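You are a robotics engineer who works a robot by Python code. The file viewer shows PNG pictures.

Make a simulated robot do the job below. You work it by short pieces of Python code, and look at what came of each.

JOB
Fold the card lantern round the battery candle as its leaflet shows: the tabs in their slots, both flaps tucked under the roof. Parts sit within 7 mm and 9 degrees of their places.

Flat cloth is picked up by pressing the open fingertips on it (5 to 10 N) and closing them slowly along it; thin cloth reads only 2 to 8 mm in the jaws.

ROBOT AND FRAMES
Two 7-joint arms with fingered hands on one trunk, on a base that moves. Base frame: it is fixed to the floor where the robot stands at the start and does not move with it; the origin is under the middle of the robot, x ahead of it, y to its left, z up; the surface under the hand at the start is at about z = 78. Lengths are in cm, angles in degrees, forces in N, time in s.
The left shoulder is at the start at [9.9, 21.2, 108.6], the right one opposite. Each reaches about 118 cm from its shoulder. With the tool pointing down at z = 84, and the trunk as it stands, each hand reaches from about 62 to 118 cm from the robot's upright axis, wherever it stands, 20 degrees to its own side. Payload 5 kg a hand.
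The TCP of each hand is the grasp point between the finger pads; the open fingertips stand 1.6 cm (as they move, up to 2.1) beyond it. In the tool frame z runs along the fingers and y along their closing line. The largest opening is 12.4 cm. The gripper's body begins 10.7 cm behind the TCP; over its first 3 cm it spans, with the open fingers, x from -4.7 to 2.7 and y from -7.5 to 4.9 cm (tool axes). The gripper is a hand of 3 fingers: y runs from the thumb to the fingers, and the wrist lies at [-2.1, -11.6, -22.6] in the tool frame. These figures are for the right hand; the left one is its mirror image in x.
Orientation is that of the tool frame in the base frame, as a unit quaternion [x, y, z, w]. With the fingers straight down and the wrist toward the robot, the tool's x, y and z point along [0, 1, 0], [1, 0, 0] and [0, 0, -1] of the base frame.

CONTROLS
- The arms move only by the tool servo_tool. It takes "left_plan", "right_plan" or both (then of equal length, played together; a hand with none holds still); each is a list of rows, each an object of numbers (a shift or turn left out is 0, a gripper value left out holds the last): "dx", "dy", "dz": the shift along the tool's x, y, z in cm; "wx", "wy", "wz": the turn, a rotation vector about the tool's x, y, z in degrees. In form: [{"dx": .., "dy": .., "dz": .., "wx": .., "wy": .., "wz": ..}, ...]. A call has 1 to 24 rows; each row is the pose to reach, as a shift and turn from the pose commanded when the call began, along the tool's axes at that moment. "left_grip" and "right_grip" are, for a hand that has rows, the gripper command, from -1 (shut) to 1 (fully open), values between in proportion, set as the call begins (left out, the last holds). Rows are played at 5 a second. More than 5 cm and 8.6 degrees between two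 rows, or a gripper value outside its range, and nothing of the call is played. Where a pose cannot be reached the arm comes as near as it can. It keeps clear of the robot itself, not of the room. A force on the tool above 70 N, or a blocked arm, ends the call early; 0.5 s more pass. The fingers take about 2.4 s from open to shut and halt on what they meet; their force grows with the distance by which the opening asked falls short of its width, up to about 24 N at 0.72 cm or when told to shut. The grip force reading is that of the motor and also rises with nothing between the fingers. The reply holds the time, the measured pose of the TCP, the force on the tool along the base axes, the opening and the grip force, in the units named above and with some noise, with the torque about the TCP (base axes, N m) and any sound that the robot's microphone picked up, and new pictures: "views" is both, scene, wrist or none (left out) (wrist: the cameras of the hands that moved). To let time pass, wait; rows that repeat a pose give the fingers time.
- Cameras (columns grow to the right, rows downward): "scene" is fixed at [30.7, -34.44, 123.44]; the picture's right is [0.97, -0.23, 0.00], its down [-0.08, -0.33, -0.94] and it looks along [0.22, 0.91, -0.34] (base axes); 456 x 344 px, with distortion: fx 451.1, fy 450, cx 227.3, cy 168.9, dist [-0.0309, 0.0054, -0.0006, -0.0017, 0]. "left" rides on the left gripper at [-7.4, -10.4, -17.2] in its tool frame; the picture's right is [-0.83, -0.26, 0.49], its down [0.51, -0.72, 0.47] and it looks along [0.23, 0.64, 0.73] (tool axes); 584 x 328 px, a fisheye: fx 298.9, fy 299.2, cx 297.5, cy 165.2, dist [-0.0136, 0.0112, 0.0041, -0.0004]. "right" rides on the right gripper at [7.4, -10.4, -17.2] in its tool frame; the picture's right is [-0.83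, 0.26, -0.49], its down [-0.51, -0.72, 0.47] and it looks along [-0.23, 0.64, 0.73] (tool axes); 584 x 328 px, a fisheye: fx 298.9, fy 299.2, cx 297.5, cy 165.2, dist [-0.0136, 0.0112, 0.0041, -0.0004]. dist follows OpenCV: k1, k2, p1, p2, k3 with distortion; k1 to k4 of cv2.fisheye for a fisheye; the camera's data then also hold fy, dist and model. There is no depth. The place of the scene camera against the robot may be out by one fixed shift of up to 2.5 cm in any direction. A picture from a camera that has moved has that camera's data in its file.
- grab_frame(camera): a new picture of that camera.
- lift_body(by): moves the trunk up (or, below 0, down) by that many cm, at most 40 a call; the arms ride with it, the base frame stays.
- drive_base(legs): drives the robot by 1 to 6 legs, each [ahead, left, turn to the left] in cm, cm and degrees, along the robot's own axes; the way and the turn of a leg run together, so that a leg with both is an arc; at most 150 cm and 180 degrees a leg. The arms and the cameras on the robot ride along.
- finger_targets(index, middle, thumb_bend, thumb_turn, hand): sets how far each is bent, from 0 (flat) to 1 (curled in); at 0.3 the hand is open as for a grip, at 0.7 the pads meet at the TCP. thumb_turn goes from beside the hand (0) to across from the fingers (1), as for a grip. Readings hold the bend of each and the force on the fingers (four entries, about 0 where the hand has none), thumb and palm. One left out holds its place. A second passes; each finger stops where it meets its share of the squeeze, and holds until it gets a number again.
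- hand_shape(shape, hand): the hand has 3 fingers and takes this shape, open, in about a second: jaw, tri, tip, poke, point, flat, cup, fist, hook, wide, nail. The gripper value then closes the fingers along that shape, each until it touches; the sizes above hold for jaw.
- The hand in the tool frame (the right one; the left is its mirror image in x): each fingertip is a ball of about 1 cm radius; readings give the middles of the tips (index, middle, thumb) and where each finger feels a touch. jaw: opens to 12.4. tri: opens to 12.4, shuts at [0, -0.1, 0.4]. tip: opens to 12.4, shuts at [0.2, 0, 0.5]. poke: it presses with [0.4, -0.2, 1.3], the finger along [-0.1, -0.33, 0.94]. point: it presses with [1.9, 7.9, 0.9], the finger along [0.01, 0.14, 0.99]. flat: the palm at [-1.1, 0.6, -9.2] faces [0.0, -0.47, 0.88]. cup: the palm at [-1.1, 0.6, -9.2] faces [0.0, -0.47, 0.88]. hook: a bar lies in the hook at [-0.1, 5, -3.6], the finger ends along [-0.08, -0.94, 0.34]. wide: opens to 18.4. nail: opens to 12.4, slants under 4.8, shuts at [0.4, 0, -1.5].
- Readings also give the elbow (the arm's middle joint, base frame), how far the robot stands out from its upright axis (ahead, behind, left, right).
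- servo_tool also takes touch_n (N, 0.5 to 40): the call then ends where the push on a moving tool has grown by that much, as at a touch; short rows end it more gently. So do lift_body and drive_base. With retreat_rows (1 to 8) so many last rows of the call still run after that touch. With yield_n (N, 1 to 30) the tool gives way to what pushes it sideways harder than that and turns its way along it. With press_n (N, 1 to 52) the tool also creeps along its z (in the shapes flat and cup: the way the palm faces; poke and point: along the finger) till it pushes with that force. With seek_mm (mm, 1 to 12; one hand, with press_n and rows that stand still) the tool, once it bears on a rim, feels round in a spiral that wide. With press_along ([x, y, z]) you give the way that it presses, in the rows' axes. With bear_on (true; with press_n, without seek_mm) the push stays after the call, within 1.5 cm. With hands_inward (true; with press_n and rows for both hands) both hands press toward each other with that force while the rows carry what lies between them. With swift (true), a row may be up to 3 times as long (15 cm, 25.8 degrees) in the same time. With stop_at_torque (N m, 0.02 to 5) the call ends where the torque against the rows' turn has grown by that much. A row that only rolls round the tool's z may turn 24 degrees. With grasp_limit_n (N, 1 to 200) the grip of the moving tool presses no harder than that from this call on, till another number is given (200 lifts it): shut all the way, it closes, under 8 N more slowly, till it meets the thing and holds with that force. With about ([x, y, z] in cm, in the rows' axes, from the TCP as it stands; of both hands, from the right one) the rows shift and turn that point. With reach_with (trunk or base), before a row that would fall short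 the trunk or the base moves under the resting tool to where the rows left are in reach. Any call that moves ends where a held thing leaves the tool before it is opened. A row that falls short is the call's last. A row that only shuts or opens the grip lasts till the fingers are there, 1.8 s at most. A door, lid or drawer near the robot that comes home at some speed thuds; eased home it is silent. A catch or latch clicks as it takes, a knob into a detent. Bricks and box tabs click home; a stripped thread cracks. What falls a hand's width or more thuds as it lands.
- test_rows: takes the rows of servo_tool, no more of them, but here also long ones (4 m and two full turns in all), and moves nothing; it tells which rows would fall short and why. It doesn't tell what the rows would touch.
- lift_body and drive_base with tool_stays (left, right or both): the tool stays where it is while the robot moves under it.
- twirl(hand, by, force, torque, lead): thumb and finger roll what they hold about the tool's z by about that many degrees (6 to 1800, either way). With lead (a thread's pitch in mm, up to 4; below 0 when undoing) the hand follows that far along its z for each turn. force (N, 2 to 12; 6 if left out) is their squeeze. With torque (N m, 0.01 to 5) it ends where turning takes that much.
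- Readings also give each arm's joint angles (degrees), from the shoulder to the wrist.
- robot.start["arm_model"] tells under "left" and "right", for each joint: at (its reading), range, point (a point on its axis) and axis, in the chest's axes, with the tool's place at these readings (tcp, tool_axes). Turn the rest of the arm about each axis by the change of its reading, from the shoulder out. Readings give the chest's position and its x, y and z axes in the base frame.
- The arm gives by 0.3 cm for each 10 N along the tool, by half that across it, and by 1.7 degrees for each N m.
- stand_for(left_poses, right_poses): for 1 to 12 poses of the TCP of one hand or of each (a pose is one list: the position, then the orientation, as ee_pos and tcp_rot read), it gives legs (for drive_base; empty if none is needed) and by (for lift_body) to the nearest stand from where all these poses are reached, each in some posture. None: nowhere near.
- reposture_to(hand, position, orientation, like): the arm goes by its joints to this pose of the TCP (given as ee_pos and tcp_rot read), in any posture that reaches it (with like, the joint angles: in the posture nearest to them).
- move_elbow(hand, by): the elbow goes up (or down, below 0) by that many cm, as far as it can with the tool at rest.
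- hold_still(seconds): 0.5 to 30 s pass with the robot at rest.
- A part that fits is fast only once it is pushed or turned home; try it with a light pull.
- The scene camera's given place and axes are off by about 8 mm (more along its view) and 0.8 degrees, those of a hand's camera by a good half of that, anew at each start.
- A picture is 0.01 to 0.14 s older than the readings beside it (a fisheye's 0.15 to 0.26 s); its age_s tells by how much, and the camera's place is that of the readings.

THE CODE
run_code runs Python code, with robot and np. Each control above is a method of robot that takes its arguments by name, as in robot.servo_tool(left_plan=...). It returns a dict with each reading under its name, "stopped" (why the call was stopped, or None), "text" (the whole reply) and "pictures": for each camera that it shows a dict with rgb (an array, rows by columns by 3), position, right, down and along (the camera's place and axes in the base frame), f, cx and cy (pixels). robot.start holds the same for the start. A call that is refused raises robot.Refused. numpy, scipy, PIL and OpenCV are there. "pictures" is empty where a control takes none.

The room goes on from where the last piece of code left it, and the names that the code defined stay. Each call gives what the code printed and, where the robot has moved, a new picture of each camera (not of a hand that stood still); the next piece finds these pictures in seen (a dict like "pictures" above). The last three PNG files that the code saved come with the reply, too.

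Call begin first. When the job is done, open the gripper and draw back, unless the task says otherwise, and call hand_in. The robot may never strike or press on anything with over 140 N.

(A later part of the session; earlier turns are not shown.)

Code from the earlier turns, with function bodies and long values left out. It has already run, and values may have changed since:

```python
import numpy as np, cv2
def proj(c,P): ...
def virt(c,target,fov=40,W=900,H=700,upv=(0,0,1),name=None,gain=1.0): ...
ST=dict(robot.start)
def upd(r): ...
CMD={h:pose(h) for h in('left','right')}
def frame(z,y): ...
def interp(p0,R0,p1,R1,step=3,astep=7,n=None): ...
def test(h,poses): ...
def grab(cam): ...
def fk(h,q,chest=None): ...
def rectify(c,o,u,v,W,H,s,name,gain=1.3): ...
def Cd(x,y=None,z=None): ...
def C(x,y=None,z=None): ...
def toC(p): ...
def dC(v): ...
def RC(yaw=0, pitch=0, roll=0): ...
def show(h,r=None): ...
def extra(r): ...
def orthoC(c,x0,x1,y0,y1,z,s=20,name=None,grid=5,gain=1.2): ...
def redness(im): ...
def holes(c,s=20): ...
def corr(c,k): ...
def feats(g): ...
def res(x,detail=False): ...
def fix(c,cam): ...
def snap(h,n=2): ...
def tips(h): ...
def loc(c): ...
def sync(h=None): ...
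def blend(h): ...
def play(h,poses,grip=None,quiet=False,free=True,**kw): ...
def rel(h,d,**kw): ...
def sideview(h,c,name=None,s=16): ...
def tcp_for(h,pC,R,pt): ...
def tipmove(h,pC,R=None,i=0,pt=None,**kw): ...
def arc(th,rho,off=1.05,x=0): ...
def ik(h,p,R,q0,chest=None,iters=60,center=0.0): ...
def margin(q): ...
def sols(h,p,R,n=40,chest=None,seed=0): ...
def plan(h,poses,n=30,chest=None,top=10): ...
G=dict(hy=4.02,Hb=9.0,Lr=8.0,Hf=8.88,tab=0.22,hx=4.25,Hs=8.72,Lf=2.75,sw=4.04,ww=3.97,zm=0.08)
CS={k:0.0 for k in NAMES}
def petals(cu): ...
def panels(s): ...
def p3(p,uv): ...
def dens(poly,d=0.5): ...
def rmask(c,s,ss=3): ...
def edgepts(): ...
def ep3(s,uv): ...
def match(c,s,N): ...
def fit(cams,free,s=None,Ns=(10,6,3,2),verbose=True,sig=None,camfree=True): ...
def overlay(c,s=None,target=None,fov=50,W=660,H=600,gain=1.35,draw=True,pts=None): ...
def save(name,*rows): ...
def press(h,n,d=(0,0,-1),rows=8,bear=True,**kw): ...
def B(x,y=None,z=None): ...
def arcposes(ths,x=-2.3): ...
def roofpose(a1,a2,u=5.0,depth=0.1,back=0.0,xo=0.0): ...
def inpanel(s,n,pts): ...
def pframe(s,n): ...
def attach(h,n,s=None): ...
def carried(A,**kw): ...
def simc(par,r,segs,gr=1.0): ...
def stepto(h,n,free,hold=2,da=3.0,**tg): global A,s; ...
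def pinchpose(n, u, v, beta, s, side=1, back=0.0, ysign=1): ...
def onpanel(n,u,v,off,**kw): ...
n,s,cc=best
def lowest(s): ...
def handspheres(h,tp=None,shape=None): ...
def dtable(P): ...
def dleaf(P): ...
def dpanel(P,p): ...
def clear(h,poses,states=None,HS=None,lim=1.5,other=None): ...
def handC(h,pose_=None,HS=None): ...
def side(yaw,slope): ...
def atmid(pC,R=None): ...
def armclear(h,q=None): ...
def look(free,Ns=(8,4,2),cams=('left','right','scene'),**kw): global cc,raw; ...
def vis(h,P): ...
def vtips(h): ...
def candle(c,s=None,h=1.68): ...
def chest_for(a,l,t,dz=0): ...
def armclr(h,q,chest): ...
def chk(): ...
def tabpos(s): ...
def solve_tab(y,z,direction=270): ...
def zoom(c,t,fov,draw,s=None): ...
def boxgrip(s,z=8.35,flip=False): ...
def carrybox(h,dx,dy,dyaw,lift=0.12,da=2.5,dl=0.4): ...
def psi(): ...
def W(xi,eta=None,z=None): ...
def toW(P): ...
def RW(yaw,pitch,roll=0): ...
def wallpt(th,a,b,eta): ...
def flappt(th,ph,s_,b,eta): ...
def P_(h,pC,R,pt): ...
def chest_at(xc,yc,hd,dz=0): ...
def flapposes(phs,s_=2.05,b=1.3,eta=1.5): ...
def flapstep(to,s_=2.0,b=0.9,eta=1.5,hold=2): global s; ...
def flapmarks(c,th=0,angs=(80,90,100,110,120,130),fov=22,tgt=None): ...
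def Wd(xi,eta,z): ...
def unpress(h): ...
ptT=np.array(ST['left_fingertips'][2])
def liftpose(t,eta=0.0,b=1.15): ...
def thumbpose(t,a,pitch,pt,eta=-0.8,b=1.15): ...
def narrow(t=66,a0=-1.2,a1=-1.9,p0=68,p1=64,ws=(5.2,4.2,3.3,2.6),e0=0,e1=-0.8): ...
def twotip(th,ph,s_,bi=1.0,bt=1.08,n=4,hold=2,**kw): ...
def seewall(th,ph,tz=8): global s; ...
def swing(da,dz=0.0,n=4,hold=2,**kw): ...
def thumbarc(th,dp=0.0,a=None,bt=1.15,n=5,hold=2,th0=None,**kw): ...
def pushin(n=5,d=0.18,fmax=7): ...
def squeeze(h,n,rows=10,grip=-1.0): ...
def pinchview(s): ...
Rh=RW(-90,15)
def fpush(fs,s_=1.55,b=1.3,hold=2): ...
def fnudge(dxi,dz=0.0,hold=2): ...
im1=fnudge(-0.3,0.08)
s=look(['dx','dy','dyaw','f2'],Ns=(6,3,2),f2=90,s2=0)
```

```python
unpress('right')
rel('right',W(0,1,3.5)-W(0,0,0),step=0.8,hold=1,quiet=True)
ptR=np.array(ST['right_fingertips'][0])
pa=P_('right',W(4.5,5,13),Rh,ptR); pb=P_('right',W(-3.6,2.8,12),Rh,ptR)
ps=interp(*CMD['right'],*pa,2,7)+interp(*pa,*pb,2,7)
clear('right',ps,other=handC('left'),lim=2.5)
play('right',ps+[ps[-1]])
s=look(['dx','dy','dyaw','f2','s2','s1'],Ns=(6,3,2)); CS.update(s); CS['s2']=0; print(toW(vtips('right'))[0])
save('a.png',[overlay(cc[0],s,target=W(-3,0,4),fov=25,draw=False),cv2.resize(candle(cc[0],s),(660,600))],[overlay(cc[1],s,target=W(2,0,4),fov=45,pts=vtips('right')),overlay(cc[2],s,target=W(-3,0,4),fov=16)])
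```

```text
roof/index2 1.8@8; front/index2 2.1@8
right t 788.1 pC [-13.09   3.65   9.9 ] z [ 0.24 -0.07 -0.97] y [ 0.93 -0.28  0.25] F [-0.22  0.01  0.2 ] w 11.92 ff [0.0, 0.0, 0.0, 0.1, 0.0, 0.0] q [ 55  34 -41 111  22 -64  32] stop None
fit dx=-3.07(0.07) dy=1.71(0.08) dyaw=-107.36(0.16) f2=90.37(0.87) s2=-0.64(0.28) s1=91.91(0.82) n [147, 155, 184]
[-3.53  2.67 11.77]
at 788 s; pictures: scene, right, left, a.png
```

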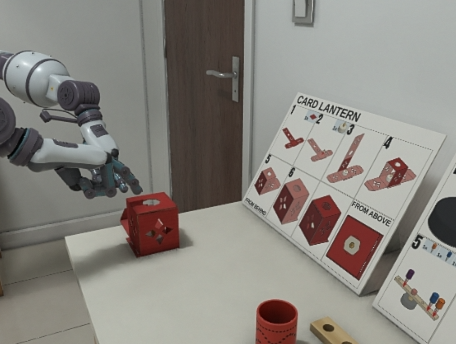

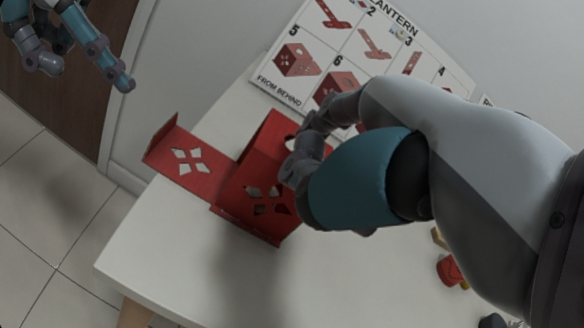

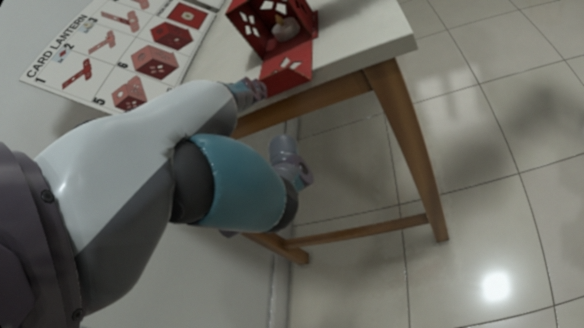

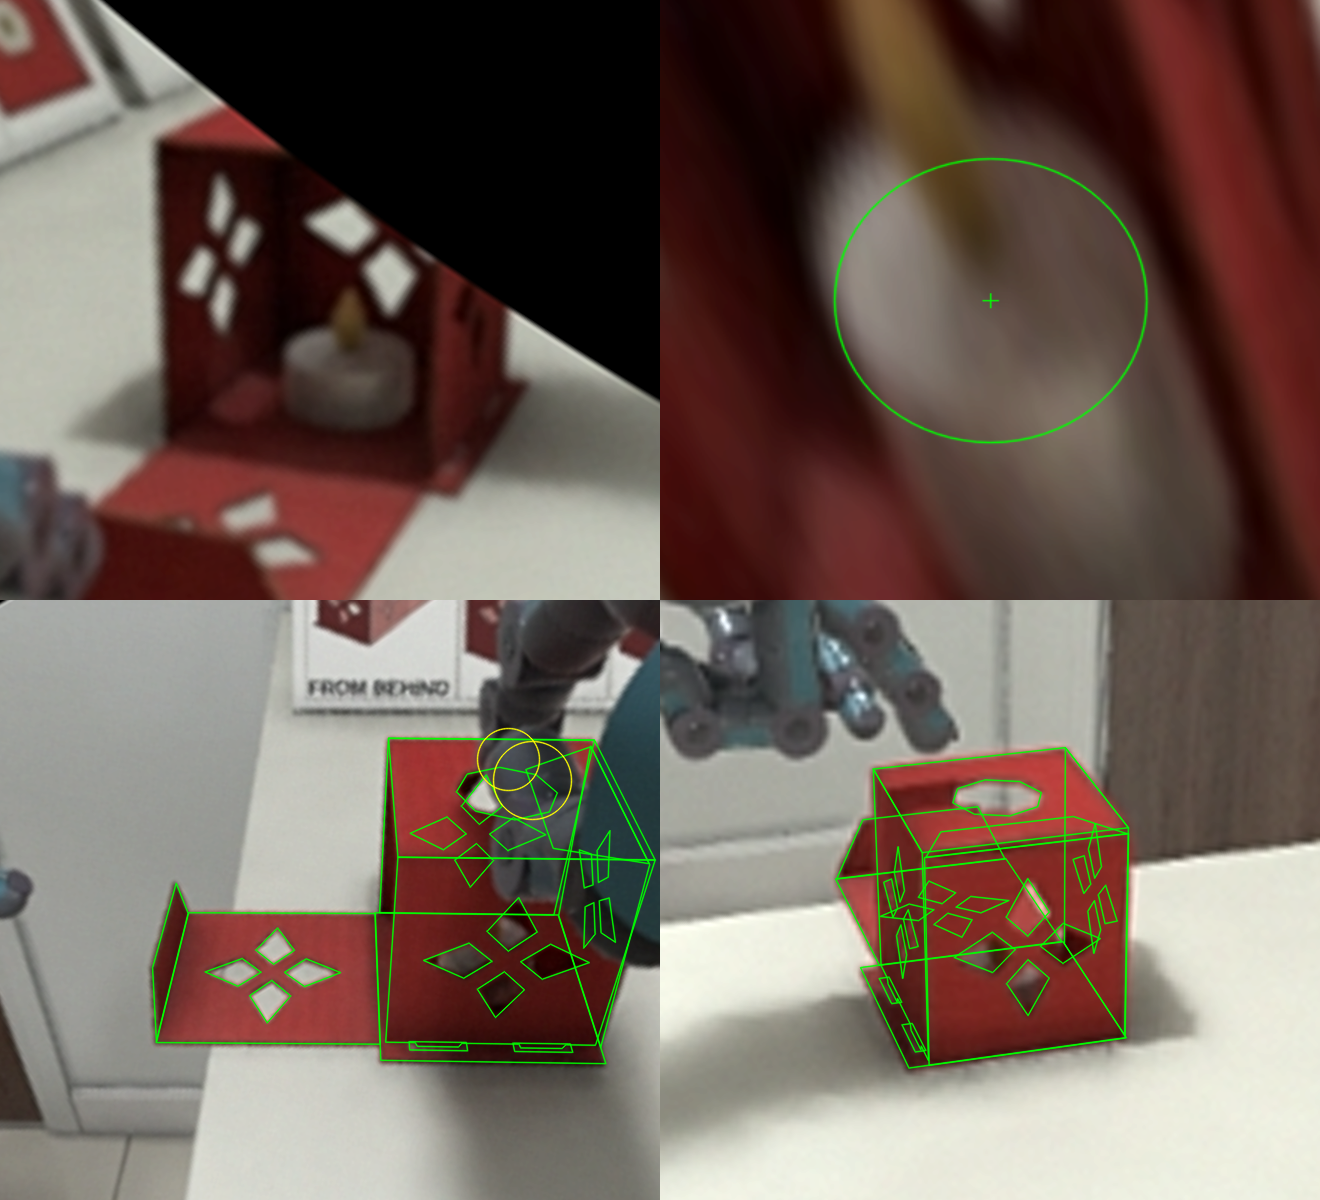

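```python
def campose(h,posC,R):
    c=np.array([7.4 if h=='right' else -7.4,-10.4,-17.2]); return (C(posC)-R.apply(c),R)
Rt=RW(-90,-10); pt_=campose('right',W(-4.25,0,31),Rt); print(toW(toC(pt_[0])))
pm=(CMD['right'][0]+[0,0,8],RW(-90,5))
ps=interp(*CMD['right'],*pm,2.5,7)+interp(*pm,*pt_,2.5,7)
clear('right',ps,other=handC('left'),lim=8); print(test('right',ps[::2]+[pt_])['text'][:200])
q=ST['right_joint angles']
for p,R in ps[::2]+[pt_]: q,e,pts=ik('right',p,R,q)
print(np.round(q),e,armclear('right',q))
```

```text
[-11.65  -7.26  12.26]
roof/index2 3.5@0; front/index2 3.7@0; farflap/index2 4.4@0; back/index2 5.1@7; far/index2 5.5@7; roof/index1 5.8@0; front/index1 5.9@0; roof/thumb1 6.1@10; roof/thumb2 6.1@10; back/thumb1 6.1@10; back/thumb2 6.1@10; far/thumb1 6.4@10; far/thumb2 6.4@10; farflap/thumb2 6.4@10
every row is in reach
right fingertips at the last pose, as now bent (base frame): [[52.5, 45.6, 88.9], [45.9, 41.0, 97.3], [49.0, 45.4, 92.8]]
every row is in reach
right fingertips at the last pose, as now bent (base frame): [[52.5, 45.6, 88.9], [45.9, 41.0, 97.3], [49.0, 45.4, 92.8]]
[ 83.  16. -45.  62.  42. -77.  11.] 0.0016112474847125092 {'table': 23.3, 'leaf': 34.6, 'cup': 27.4, 'scenecam': 59.6, 'elbow': array([-49.,   0.,  29.])}
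at 788 s; pictures: scene
```

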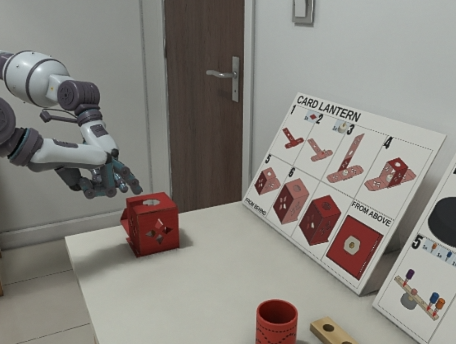

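```python
psR=ps; backR=CMD['right']
play('right',ps+[ps[-1]]*2)
s=look(['dx','dy','dyaw'],Ns=(6,3,2)); print(toW(toC(cc[1]['position'])))
save('a.png',[overlay(cc[1],s,target=W(-4.25,0,6),fov=35,gain=1.8),cv2.resize(candle(cc[1],s),(600,600))])
```

```text
right t 791.2 pC [ 1.57 -7.54 12.23] z [-0.16  0.05 -0.99] y [ 0.94 -0.29 -0.17] F [-0.16  0.32  0.3 ] w 11.92 ff [0.1, 0.0, 0.0, 0.1, 0.0, 0.0] q [ 83  16 -44  62  41 -77  10] stop None
fit dx=-3.16(0.06) dy=1.66(0.07) dyaw=-107.39(0.14) n [144, 140, 183]
[-4.58  0.14 30.48]
at 791 s; pictures: scene, right, a.png
```

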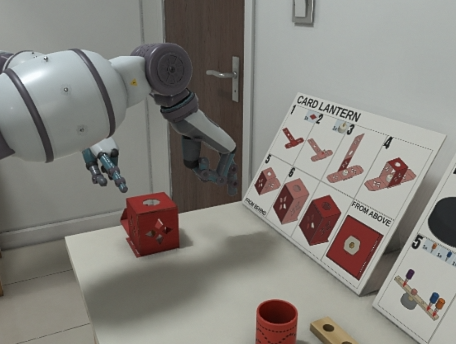

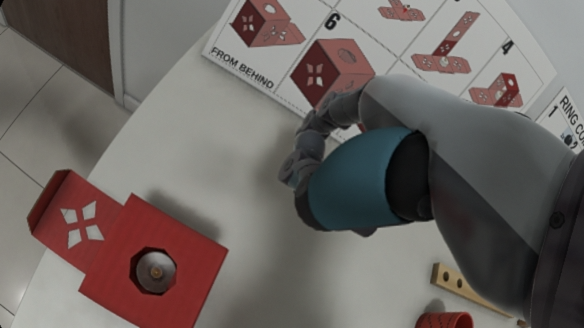

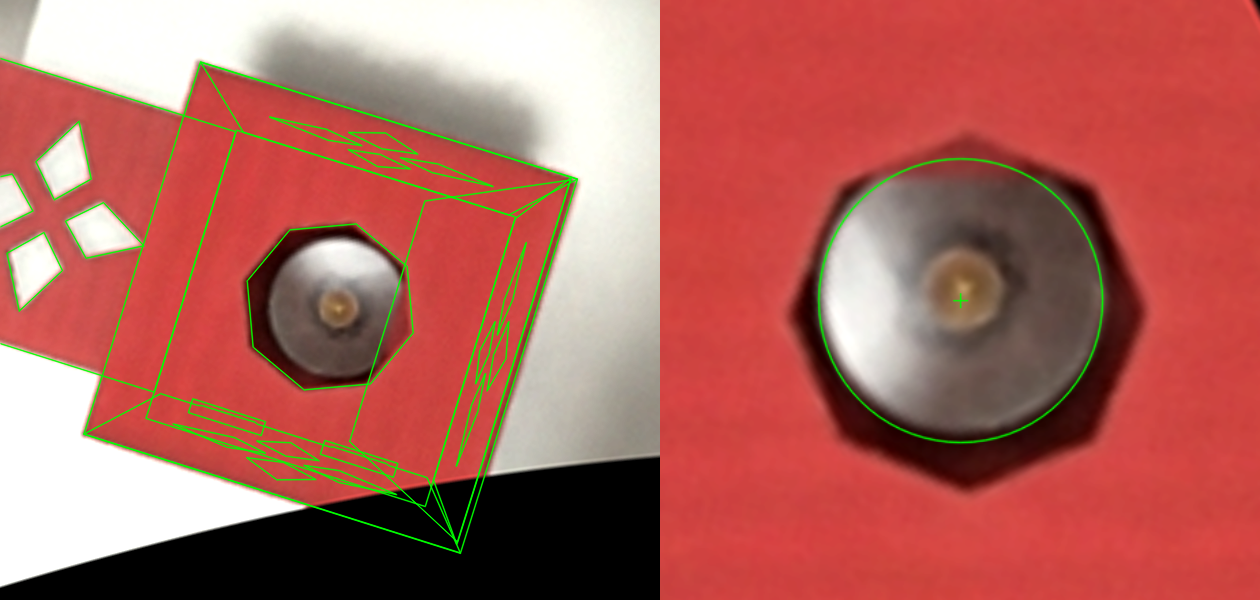

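```python
play('right',psR[::-1][1:]+[backR]*2)
rel('left',W(9,0,0)-W(0,0,0),step=2.5,hold=0,quiet=True)
upd(robot.hand_shape(shape='tip',hand='left'))
s=look(['dx','dy','dyaw'],Ns=(6,3,2)); CS.update(s); CS['s1']=90.2
off=toW(tips('right'))[0]-toW(vtips('right'))[0]; print(off)
tipmove('right',W(np.array([-3.6,2.75,10.15])+off),step=0.4,touch_n=2,free=False)
press('right',5)
play('left',[CMD['left']]*6,grip=0.0,grasp_limit_n=200,free=False)
upd(robot.hold_still(seconds=1.5)); print(ST['left_fingertips'],ptT)
R=RW(-172,95); p1=P_('left',W(14,1.4,-2.3),R,ptT)
ps=interp(*CMD['left'],p1[0],p1[1],3,7)
clear('left',ps+interp(*p1,*liftpose(-5,eta=1.4),1,5),other=handC('right'))
print(test('left',ps[::3]+[liftpose(t,eta=1.4) for t in(-5,30,68,90)])['text'][:200])
```

```text
right t 794.2 pC [-13.16   3.64  10.01] z [ 0.24 -0.08 -0.97] y [ 0.93 -0.28  0.25] F [-0.22  0.01 -0.6 ] w 11.92 ff [0.0, 0.0, 0.0, 0.0, 0.0, 0.0] q [ 55  34 -41 112  22 -64  32] stop None
fit dx=-3.10(0.07) dy=1.68(0.08) dyaw=-107.28(0.17) n [87, 151, 184]
[-0.05 -0.05  0.14]
right t 797.8 pC [-13.28   3.52   8.33] z [ 0.24 -0.08 -0.97] y [ 0.92 -0.28  0.26] F [ 0.67 -0.03 -0.6 ] w 11.92 ff [0.0, 0.0, 0.0, 0.0, 0.0, 0.0] q [ 54  34 -41 110  21 -63  32] stop None
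   >> right_touch: [[1.87, 7.66, 0.69], -, -]
right t 799.8 pC [-13.22   3.56   7.89] z [ 0.26 -0.08 -0.96] y [ 0.92 -0.28  0.27] F [-0.63 -0.11  6.4 ] w 0.0 ff [5.6, 0.0, 0.0, 0.0, 0.1, 0.0] q [ 53  34 -41 110  20 -61  32] stop None
   >> right_touch: [[1.85, 7.49, 0.75], -, -]
left t 802.9 pC [ 5.09 40.33  1.51] z [ 0.   -0.05 -1.  ] y [ 0.04 -1.    0.05] F [ 0.55  0.38 -0.5 ] w 6.24 ff [0.0, 0.0, 0.0, 0.1, 0.1, 0.0] q [ 73  64 -69  97 -89  40 148] stop None
[[-0.04, 4.13, 0.55], [1.32, -0.44, -5.53], [0.0, -4.2, 0.43]] [-0.07 -4.18  0.37]
table/thumb2 0.3@19; near/thumb2 0.7@19; nearflap/thumb2 0.8@18
every row is in reach
left fingertips at the last pose, as now bent (base frame): [[35.4, 49.8, 93.1], [34.1, 57.2, 91.5], [34.2, 53.1, 85.5]]
every row is in reach
left fingertips at the last pose, as now bent (base frame): [[35.4, 49.8, 93.1], [34.1, 57.2, 91.5], [34.2, 53.1, 85.5]]
at 804 s; pictures: scene, right, left
```

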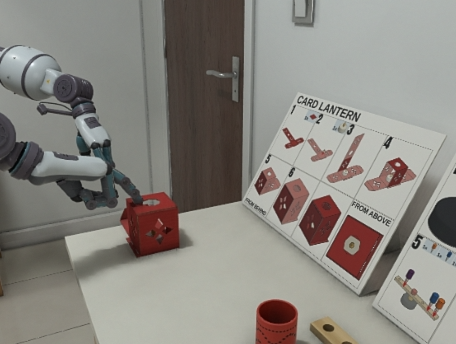

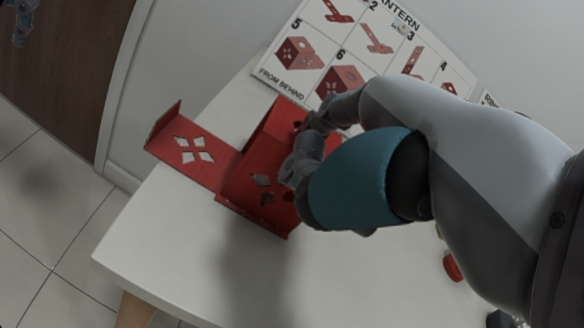

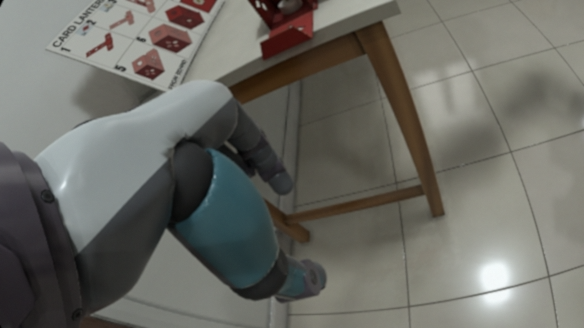

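```python
def liftpose(t,eta=0.0,b=1.15):
    R=RW(-172,np.interp(t,[0,40,68,90],[95,82,68,66])); return P_('left',wallpt(t,np.interp(t,[0,8,28,90],[-0.2,-0.35,-1.2,-1.2]),b,eta),R,ptT)
play('left',ps+[ps[-1]])
s=look(['dx','dy','dyaw'],Ns=(6,3,2)); CS.update(s); print(toW(tips('left'))[2],toW(vtips('left'))[2])
r=play('left',interp(*CMD['left'],*liftpose(-5,1.4),1,5),free=False,touch_n=6); print(toW(tips('left'))[2])
if not r['stopped']:
    ps=[liftpose(t,1.4) for t in np.arange(-2,41,3.0)]
    play('left',ps+[ps[-1]],free=False)
    seewall(40,90,tz=6)
```

```text
>> right_touch: [[1.87, 7.46, 0.72], -, -]
left t 807.9 pC [ 1.11 20.38  1.75] z [-0.16 -0.98  0.09] y [0.01 0.09 1.  ] F [ 0.86 -0.71  0.3 ] w 6.24 ff [0.1, 0.0, 0.0, 0.1, 0.0, 0.0] q [ 53  14 -20  38 -17  90  53] stop None
fit dx=-3.13(0.07) dy=1.75(0.08) dyaw=-107.21(0.16) n [80, 150, 177]
[14.    1.34 -2.39] [14.05  1.29 -2.37]
   >> right_touch: [[1.89, 7.59, 0.6], -, -]
left t 810.6 pC [-0.57 14.83  2.35] z [-0.16 -0.98  0.09] y [0.01 0.09 1.  ] F [ 0.49 -0.16 -0.3 ] w 6.24 ff [0.0, 0.0, 0.0, 0.0, 0.1, 0.1] q [ 54  11 -22  36 -18  88  51] stop None
[ 8.21  1.31 -1.8 ]
   >> left_touch: [-, -, [-0.06, -3.27, 0.79]] | right_touch: [[1.89, 7.59, 0.83], -, -]
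left t 814.1 pC [-1.29 12.12  8.21] z [-0.16 -0.98 -0.13] y [-0.02 -0.13  0.99] F [ 0.31 -0.06 -0.5 ] w 6.21 ff [0.1, 0.1, 0.1, 0.0, 0.4, 0.1] q [ 50  19 -26  62 -23  63  60] stop None
fit dx=-3.09(0.07) dy=1.69(0.07) dyaw=-107.41(0.15) s2=39.40(0.26) f2=89.07(0.62) n [173, 169, 162]
tips [[5.23, 1.39, 12.19], [6.61, 1.54, 3.9]] flap tip [ 5.03 -0.    7.77]
at 814 s; pictures: scene, right, left, a.png
```

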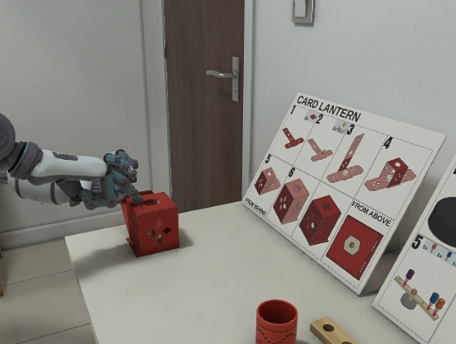

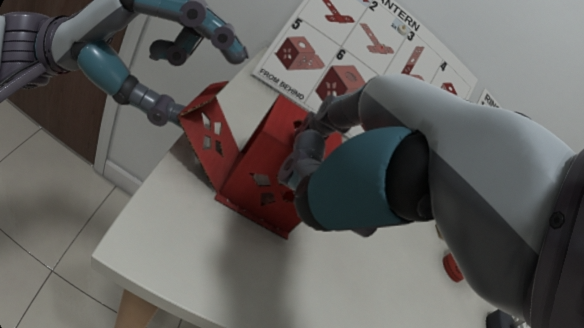

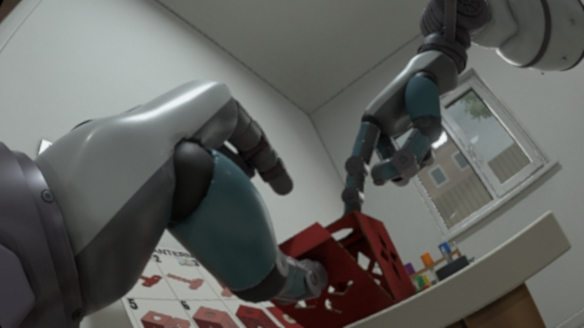

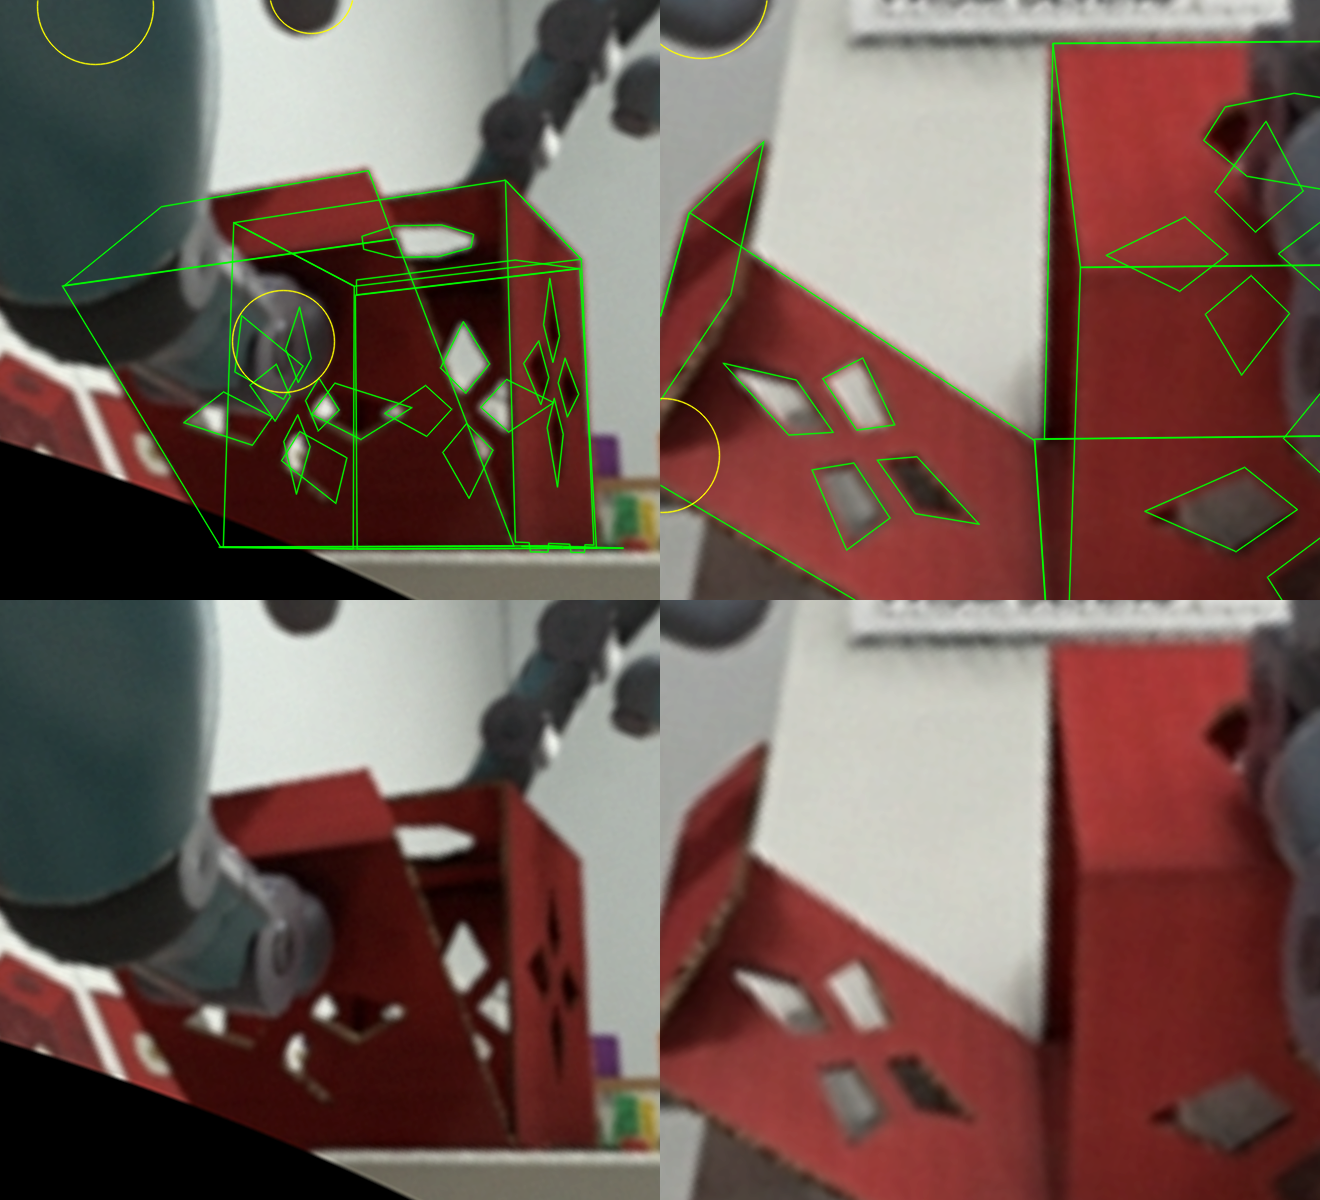

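```python
ts=np.arange(43,66,3.0); ps=[liftpose(t,1.4) for t in ts]
clear('left',ps,[dict(CS,s2=t) for t in ts],other=handC('right'),lim=3)
play('left',ps+[ps[-1]],free=False)
narrow(t=64.5,a0=-1.2,a1=-1.6,p0=69,p1=66,ws=(5.2,4.2,3.3,2.6),e0=1.4,e1=1.2)
upd(robot.hold_still(seconds=1.0)); print(ST['left_gripper_width'],ST['left_fingertips'],ST['left_finger forces'])
seewall(66,89)
```

```text
near/thumb2 0.1@7; nearflap/thumb2 0.6@0; near/thumb1 2.5@0; nearflap/thumb1 2.5@0; table/thumb2 2.8@0; table/thumb1 2.9@0
   >> left_touch: [-, -, [-0.14, -3.55, 1.06]] | right_touch: [[1.94, 7.53, 0.75], -, -]
left t 816.2 pC [-1.89  9.2  10.37] z [-0.15 -0.93 -0.34] y [-0.06 -0.33  0.94] F [ 0.58  0.02 -0.2 ] w 6.23 ff [0.0, 0.0, 0.0, 0.0, 0.5, 0.1] q [ 52  24 -33  72 -30  48  70] stop None
4.85 [[-0.09, 3.09, 0.41], [1.29, -0.45, -6.05], [-0.02, -3.42, 0.33]] [0.0, 0.0, 0.1, 0.0, 0.3, 0.0] [[1.648124097942671, 0.9573666521092029, 12.450218988035914], [4.113076948372912, 1.2193138712500116, 6.429688189215909]]
4.02 [[-0.11, 2.98, 0.5], [1.33, -0.34, -5.71], [0.0, -3.25, 0.4]] [0.0, 0.0, 0.0, 0.1, 0.3, 0.0] [[1.6188892086775342, 0.997098183393877, 11.833686772829438], [4.079383169858636, 1.2398503271129608, 6.113368524365356]]
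3.04 [[-0.07, 2.65, 0.55], [1.34, -0.54, -5.81], [-0.11, -2.86, 0.39]] [0.0, 0.0, 0.0, 0.0, 0.3, 0.0] [[1.8116177562223097, 1.0626268902305473, 10.91103989028322], [4.092252601200817, 1.4451989928239253, 5.907077131610151]]
2.52 [[-0.18, 2.35, 0.5], [1.17, -0.5, -5.82], [-0.03, -2.53, 0.3]] [0.0, 0.0, 0.0, 0.0, 0.3, 0.0] [[2.110491628731163, 0.9140046012887793, 10.220762675862758], [4.28614500677015, 1.0758627654779025, 5.848436714396385]]
2.52 [[-0.18, 2.35, 0.5], [1.22, -0.3, -5.65], [0.01, -2.5, 0.46]] [0.1, 0.0, 0.1, 0.0, 0.3, 0.0]
fit dx=-3.10(0.07) dy=1.68(0.07) dyaw=-107.34(0.18) s2=63.88(0.24) f2=88.73(0.78) n [135, 152, 153]
tips [[2.28, 0.91, 10.26], [4.28, 1.02, 5.84]] flap tip [1.4  0.   9.17]
at 822 s; pictures: scene, left, a.png
```

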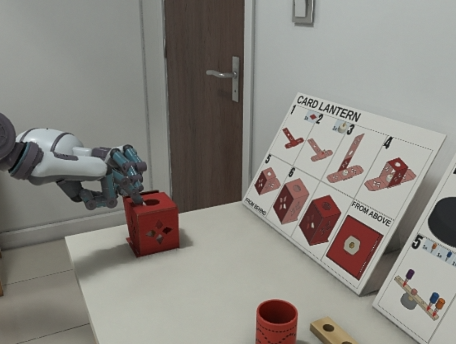

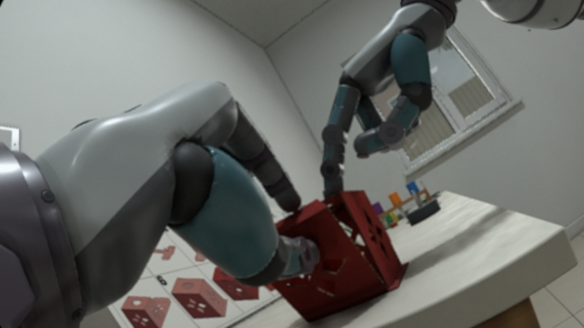

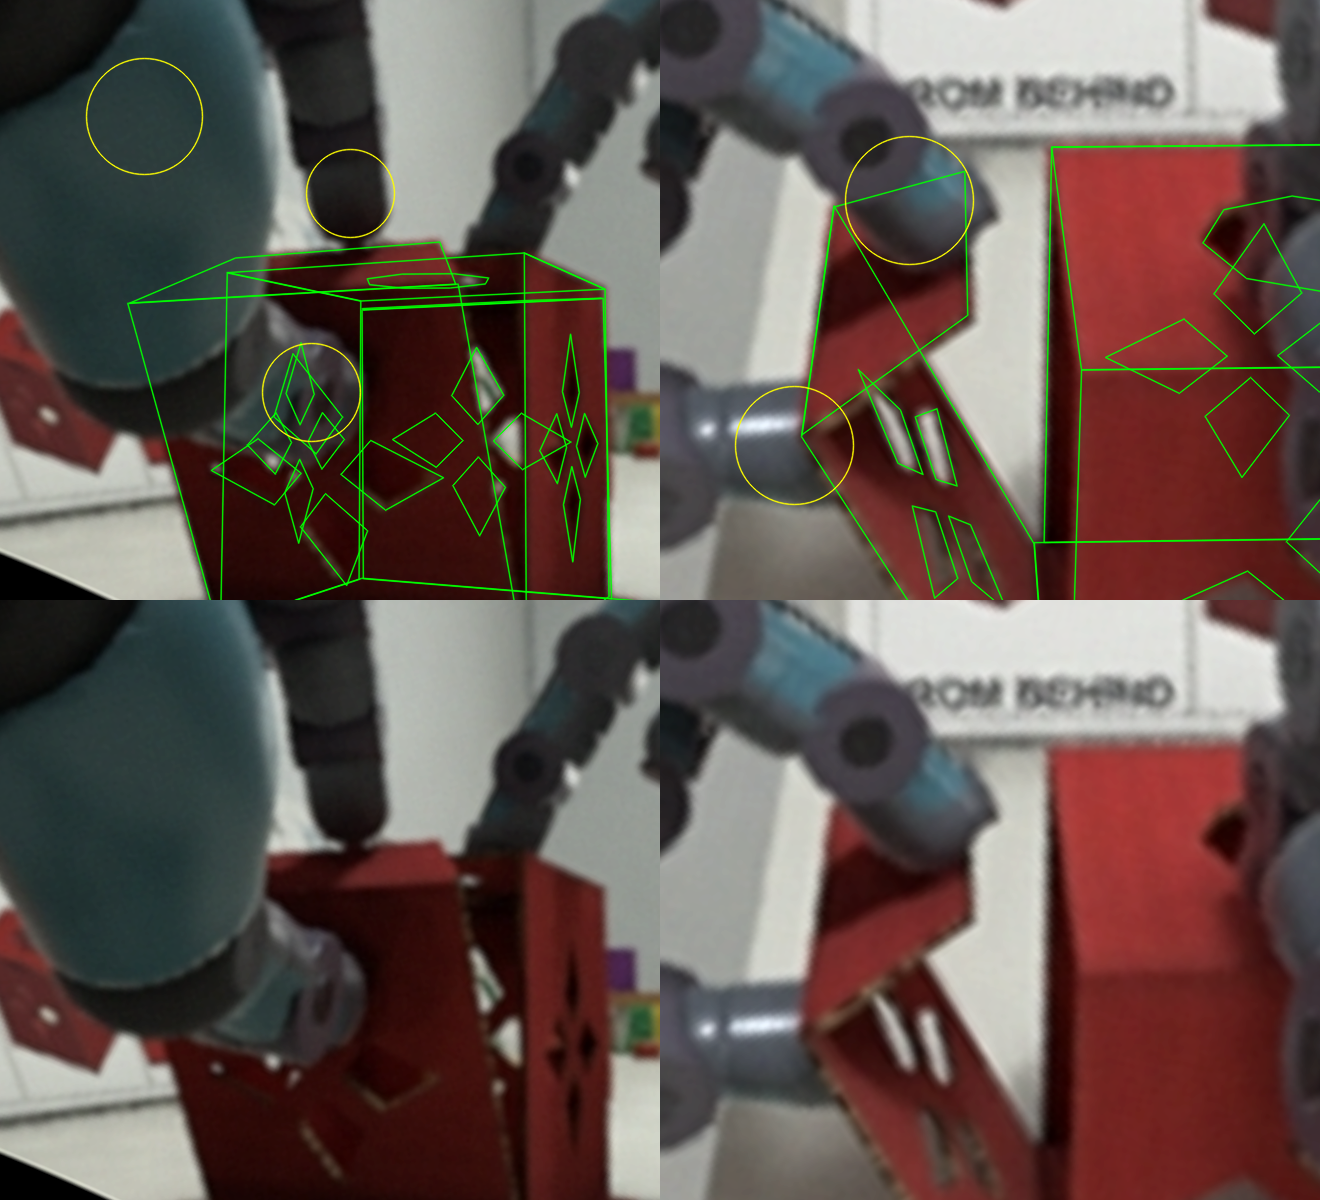

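```python
narrow(t=66.5,a0=-1.6,a1=-1.6,p0=65.5,p1=65.5,ws=(1.9,),e0=1.2,e1=1.2)
upd(robot.hold_still(seconds=1.5)); print(ST['left_gripper_width'],ST['left_fingertips'],ST['left_finger forces'])
seewall(68,98)
```

```text
1.61 [[-0.34, 1.54, 0.48], [1.26, -0.38, -6.39], [-0.01, -1.49, 0.15]] [0.9, 0.1, 0.0, 0.0, 0.0, 0.0] [[2.246457063643952, 1.3523132211704094, 9.332712848200387], [3.832049655282848, 1.2365747467120487, 6.711415318565514]]
1.75 [[-0.19, 2.02, 0.5], [1.26, -0.52, -5.69], [-0.05, -2.02, 0.37]] [0.1, 0.1, 0.0, 0.0, 0.4, 0.1]
fit dx=-3.12(0.07) dy=1.62(0.07) dyaw=-107.58(0.18) s2=65.76(0.26) f2=122.18(2.95) n [130, 136, 156]
tips [[2.43, 1.28, 9.75], [4.22, 1.4, 6.12]] flap tip [0.86 0.   7.65]
at 824 s; pictures: scene, left, a.png
```

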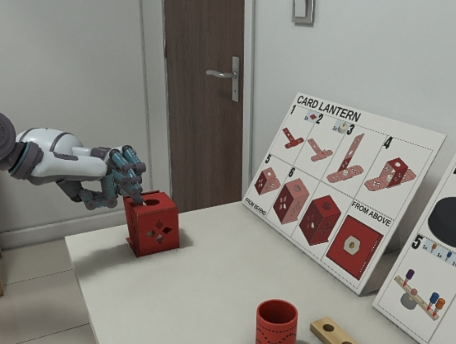

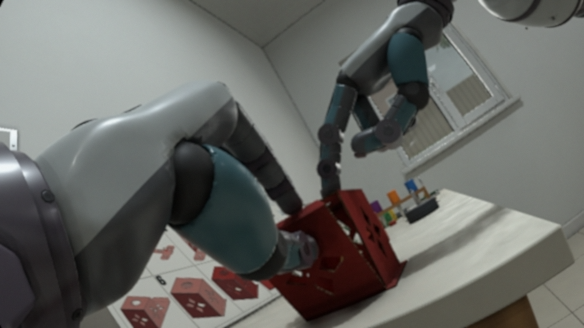

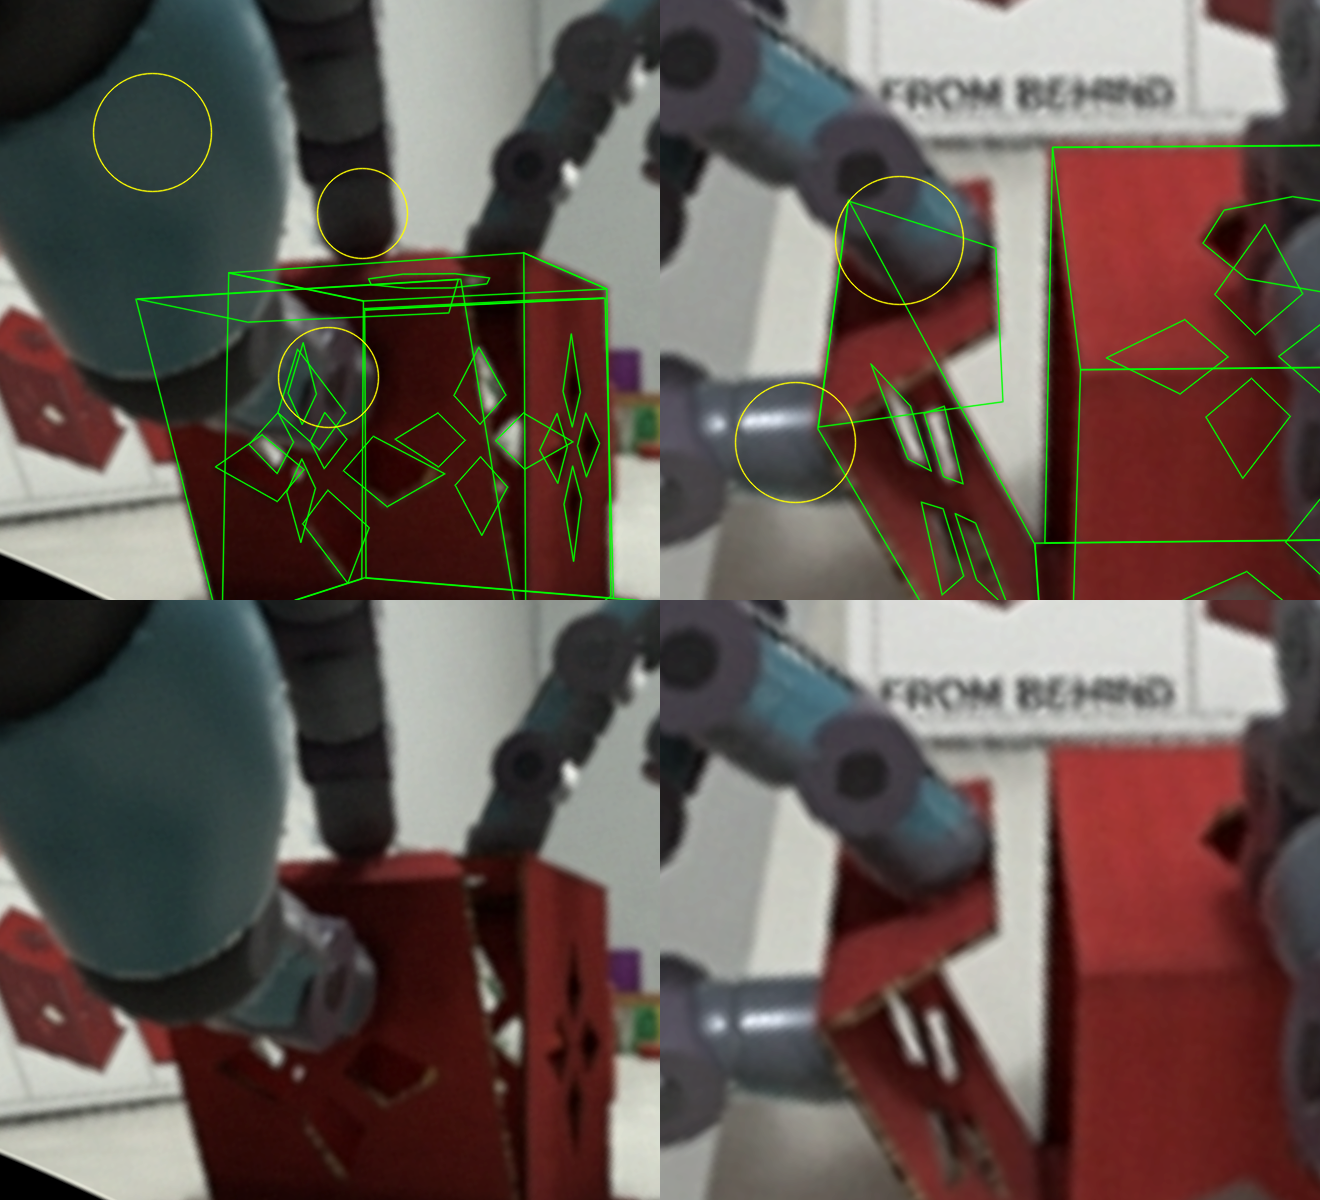

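```python
def marks2(c,th,angs=(90,95,100,105,110),fov=16):
    v=virt(c,C(W(1,0,8.5)),fov,660,600,gain=1.7); im=v['rgb'].copy()
    for a in angs:
        for e in(2.65,-2.65):
            u=proj(v,C(flappt(th,a,G['Lf'],0.1,e))); cv2.circle(im,(int(u[0]),int(u[1])),2,(0,255,0),-1); cv2.putText(im,str(a),(int(u[0])+6,int(u[1])+4),0,.35,(0,255,255),1)
    for e in(3.92,-3.92):
        u=proj(v,C(flappt(th,90,0,0.1,e))); cv2.circle(im,(int(u[0]),int(u[1])),2,(0,255,0),-1)
    return im
def seewall(th,ph,tz=8,Ns=(4,2)):
    global s
    s=look(['dx','dy','dyaw','s2'],Ns=(6,3,2),s2=th,f2=ph); CS.update(s)
    s2_,_=fit(raw,['dx','dy','dyaw','s2','f2'],dict(s),Ns=Ns)
    print('tips',toW(vtips('left'))[[0,2]].round(2).tolist(),'flap tip',toW(flappt(s2_['s2'],s2_['f2'],G['Lf'],0,0)))
    save('a.png',[overlay(cc[0],s,target=W(1.5,0,tz),fov=28,draw=False,gain=1.9),marks2(cc[1],s['s2'])])
CS['f2']=93
twotip(70,104,1.45,bi=0.98)
seewall(70,101)
```

```text
index [2.43 1.28 9.75] -> [1.64 1.28 9.4 ] a -2.39 turn -3.9
   >> right_touch: [[1.9, 7.53, 0.7], -, -] | stopped in row 2 (left hand): the held thing left the tool; the commanded pose is now the measured one
  off by 1.02 cm 3.8 deg
left t 824.8 pC [-1.98  9.45  8.16] z [-0.15 -0.9  -0.41] y [-0.07 -0.41  0.91] F [-1.02  0.22 -0.1 ] w 1.96 ff [0.2, 0.0, 0.0, 0.0, 0.2, 0.1] q [ 53  26 -36  72 -32  46  71] stop stopped in row 2 (left hand): the held thing left the tool; the commanded pose is now the measured one
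fit dx=-3.12(0.07) dy=1.62(0.07) dyaw=-107.43(0.19) s2=66.17(0.24) n [124, 139, 153]
fit dx=-3.12(0.07) dy=1.63(0.07) dyaw=-107.39(0.19) s2=66.51(0.25) f2=92.03(0.73) n [132, 142, 153]
tips [[2.48, 1.3, 9.72], [4.37, 1.21, 6.22]] flap tip [0.92 0.   9.08]
at 825 s; pictures: scene, a.png
```

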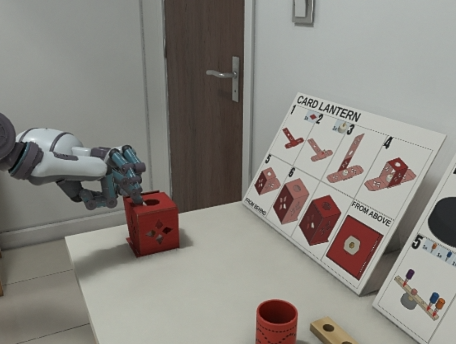

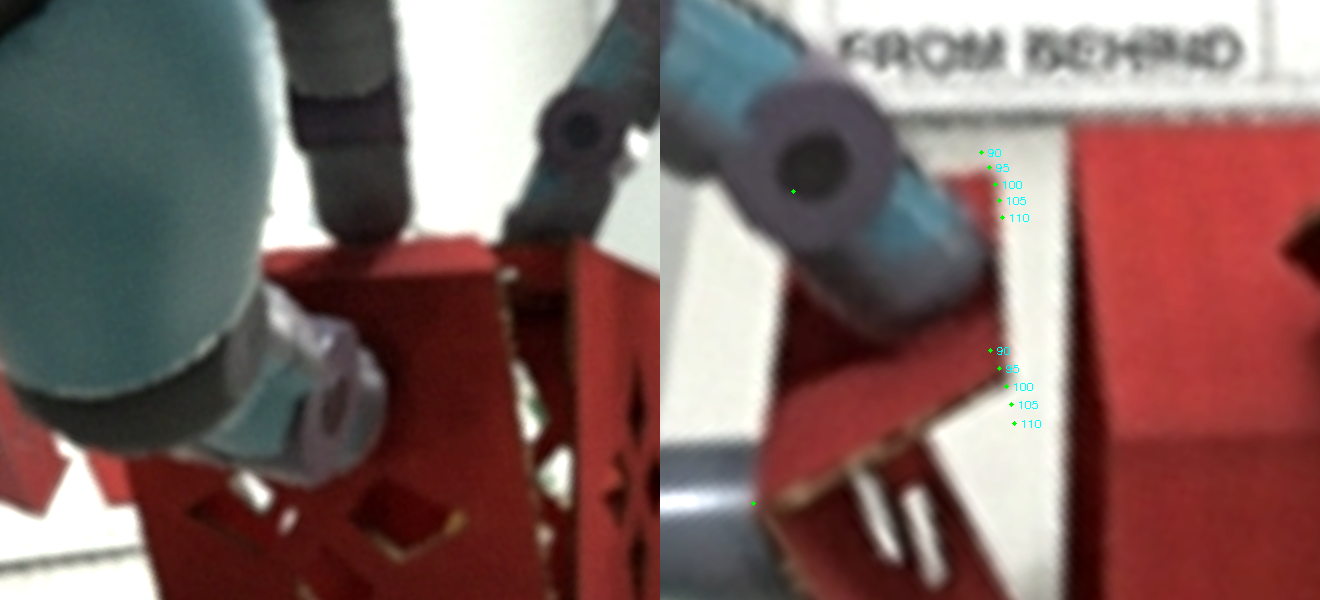

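```python
CS['f2']=94
r=twotip(70,104,1.45,bi=0.98)
seewall(70,101)
```

```text
index [2.48 1.3  9.72] -> [1.64 1.3  9.4 ] a -2.31 turn -5.2
   >> left_touch: [[-0.23, 1.22, 0.78], -, [-0.08, -1.43, 1.15]] | right_touch: [[1.87, 7.45, 0.66], -, -]
left t 826.5 pC [-2.15  8.54  7.69] z [-0.16 -0.93 -0.33] y [-0.04 -0.33  0.94] F [1.29 0.88 1.7 ] w 1.56 ff [1.2, 0.0, 0.1, 0.0, 1.4, 0.0] q [ 52  22 -33  67 -29  50  67] stop None
fit dx=-3.10(0.07) dy=1.65(0.07) dyaw=-107.33(0.20) s2=73.56(0.28) n [126, 109, 173]
fit dx=-3.10(0.07) dy=1.65(0.07) dyaw=-107.33(0.20) s2=73.58(0.30) f2=107.37(2.27) n [126, 108, 173]
tips [[1.51, 1.12, 9.36], [3.0, 1.23, 5.68]] flap tip [-0.28  0.    8.4 ]
at 827 s; pictures: scene, right, left, a.png
```

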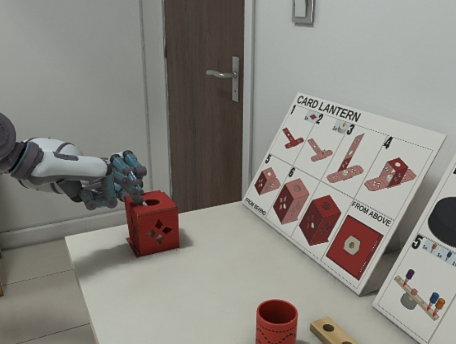

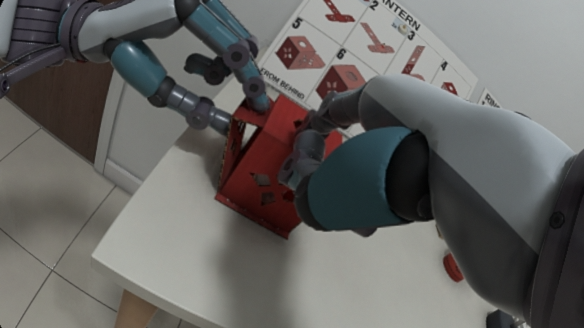

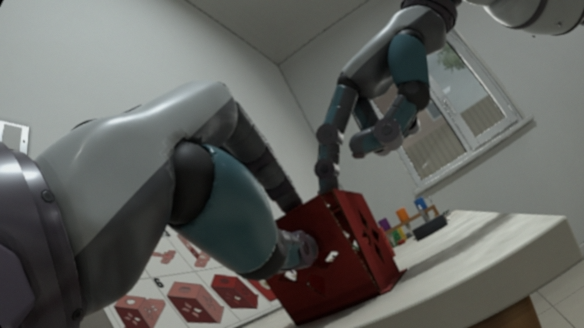

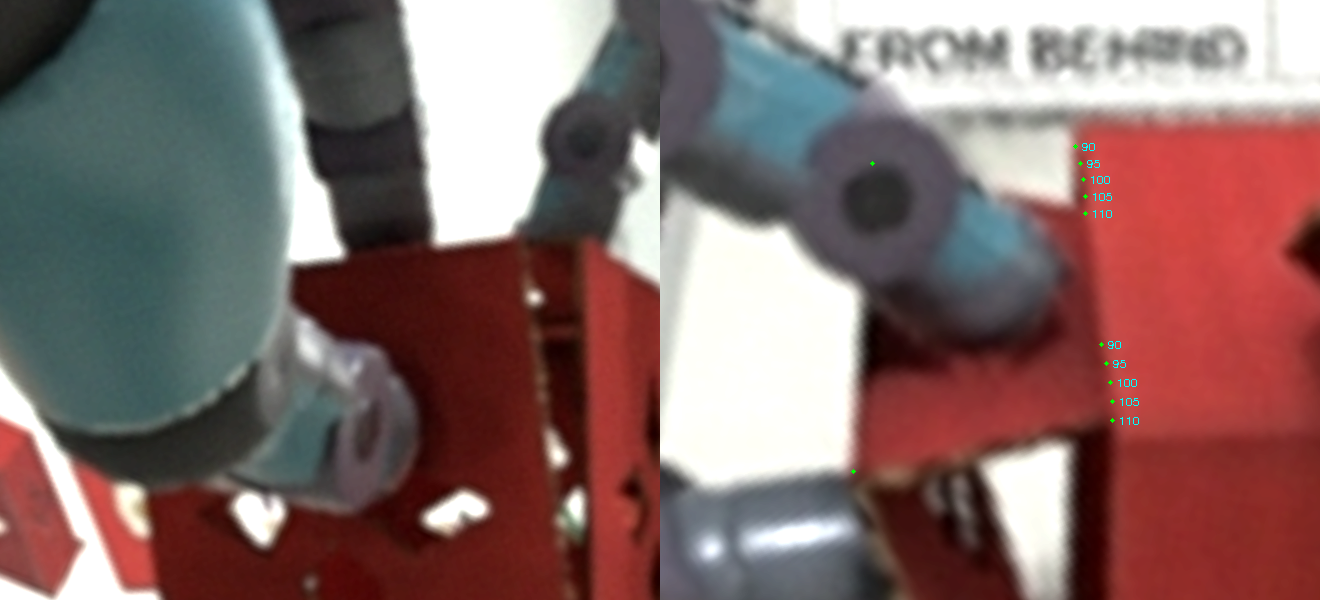

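```python
CS['f2']=107
r=thumbarc(77.6,3.5,a=0.08,n=5,touch_n=5)
seewall(77.5,104)
```

```text
>> left_touch: [[-0.17, 1.01, 0.8], -, [-0.14, -1.6, 1.28]] | right_touch: [[1.98, 7.6, 0.73], -, -]
left t 828.4 pC [-2.19  8.17  7.96] z [-0.16 -0.95 -0.28] y [-0.03 -0.28  0.96] F [ 0.2   1.38 -0.1 ] w 1.8 ff [0.8, 0.0, 0.0, 0.0, 1.1, 0.0] q [ 52  20 -31  65 -27  53  65] stop None
fit dx=-3.09(0.06) dy=1.65(0.07) dyaw=-107.24(0.21) s2=77.70(0.27) n [123, 101, 174]
fit dx=-3.09(0.06) dy=1.65(0.07) dyaw=-107.28(0.20) s2=77.69(0.27) f2=97.79(3.01) n [125, 103, 173]
tips [[1.31, 1.1, 9.62], [2.49, 1.11, 5.87]] flap tip [-0.88 -0.    8.82]
at 828 s; pictures: scene, right, left, a.png
```

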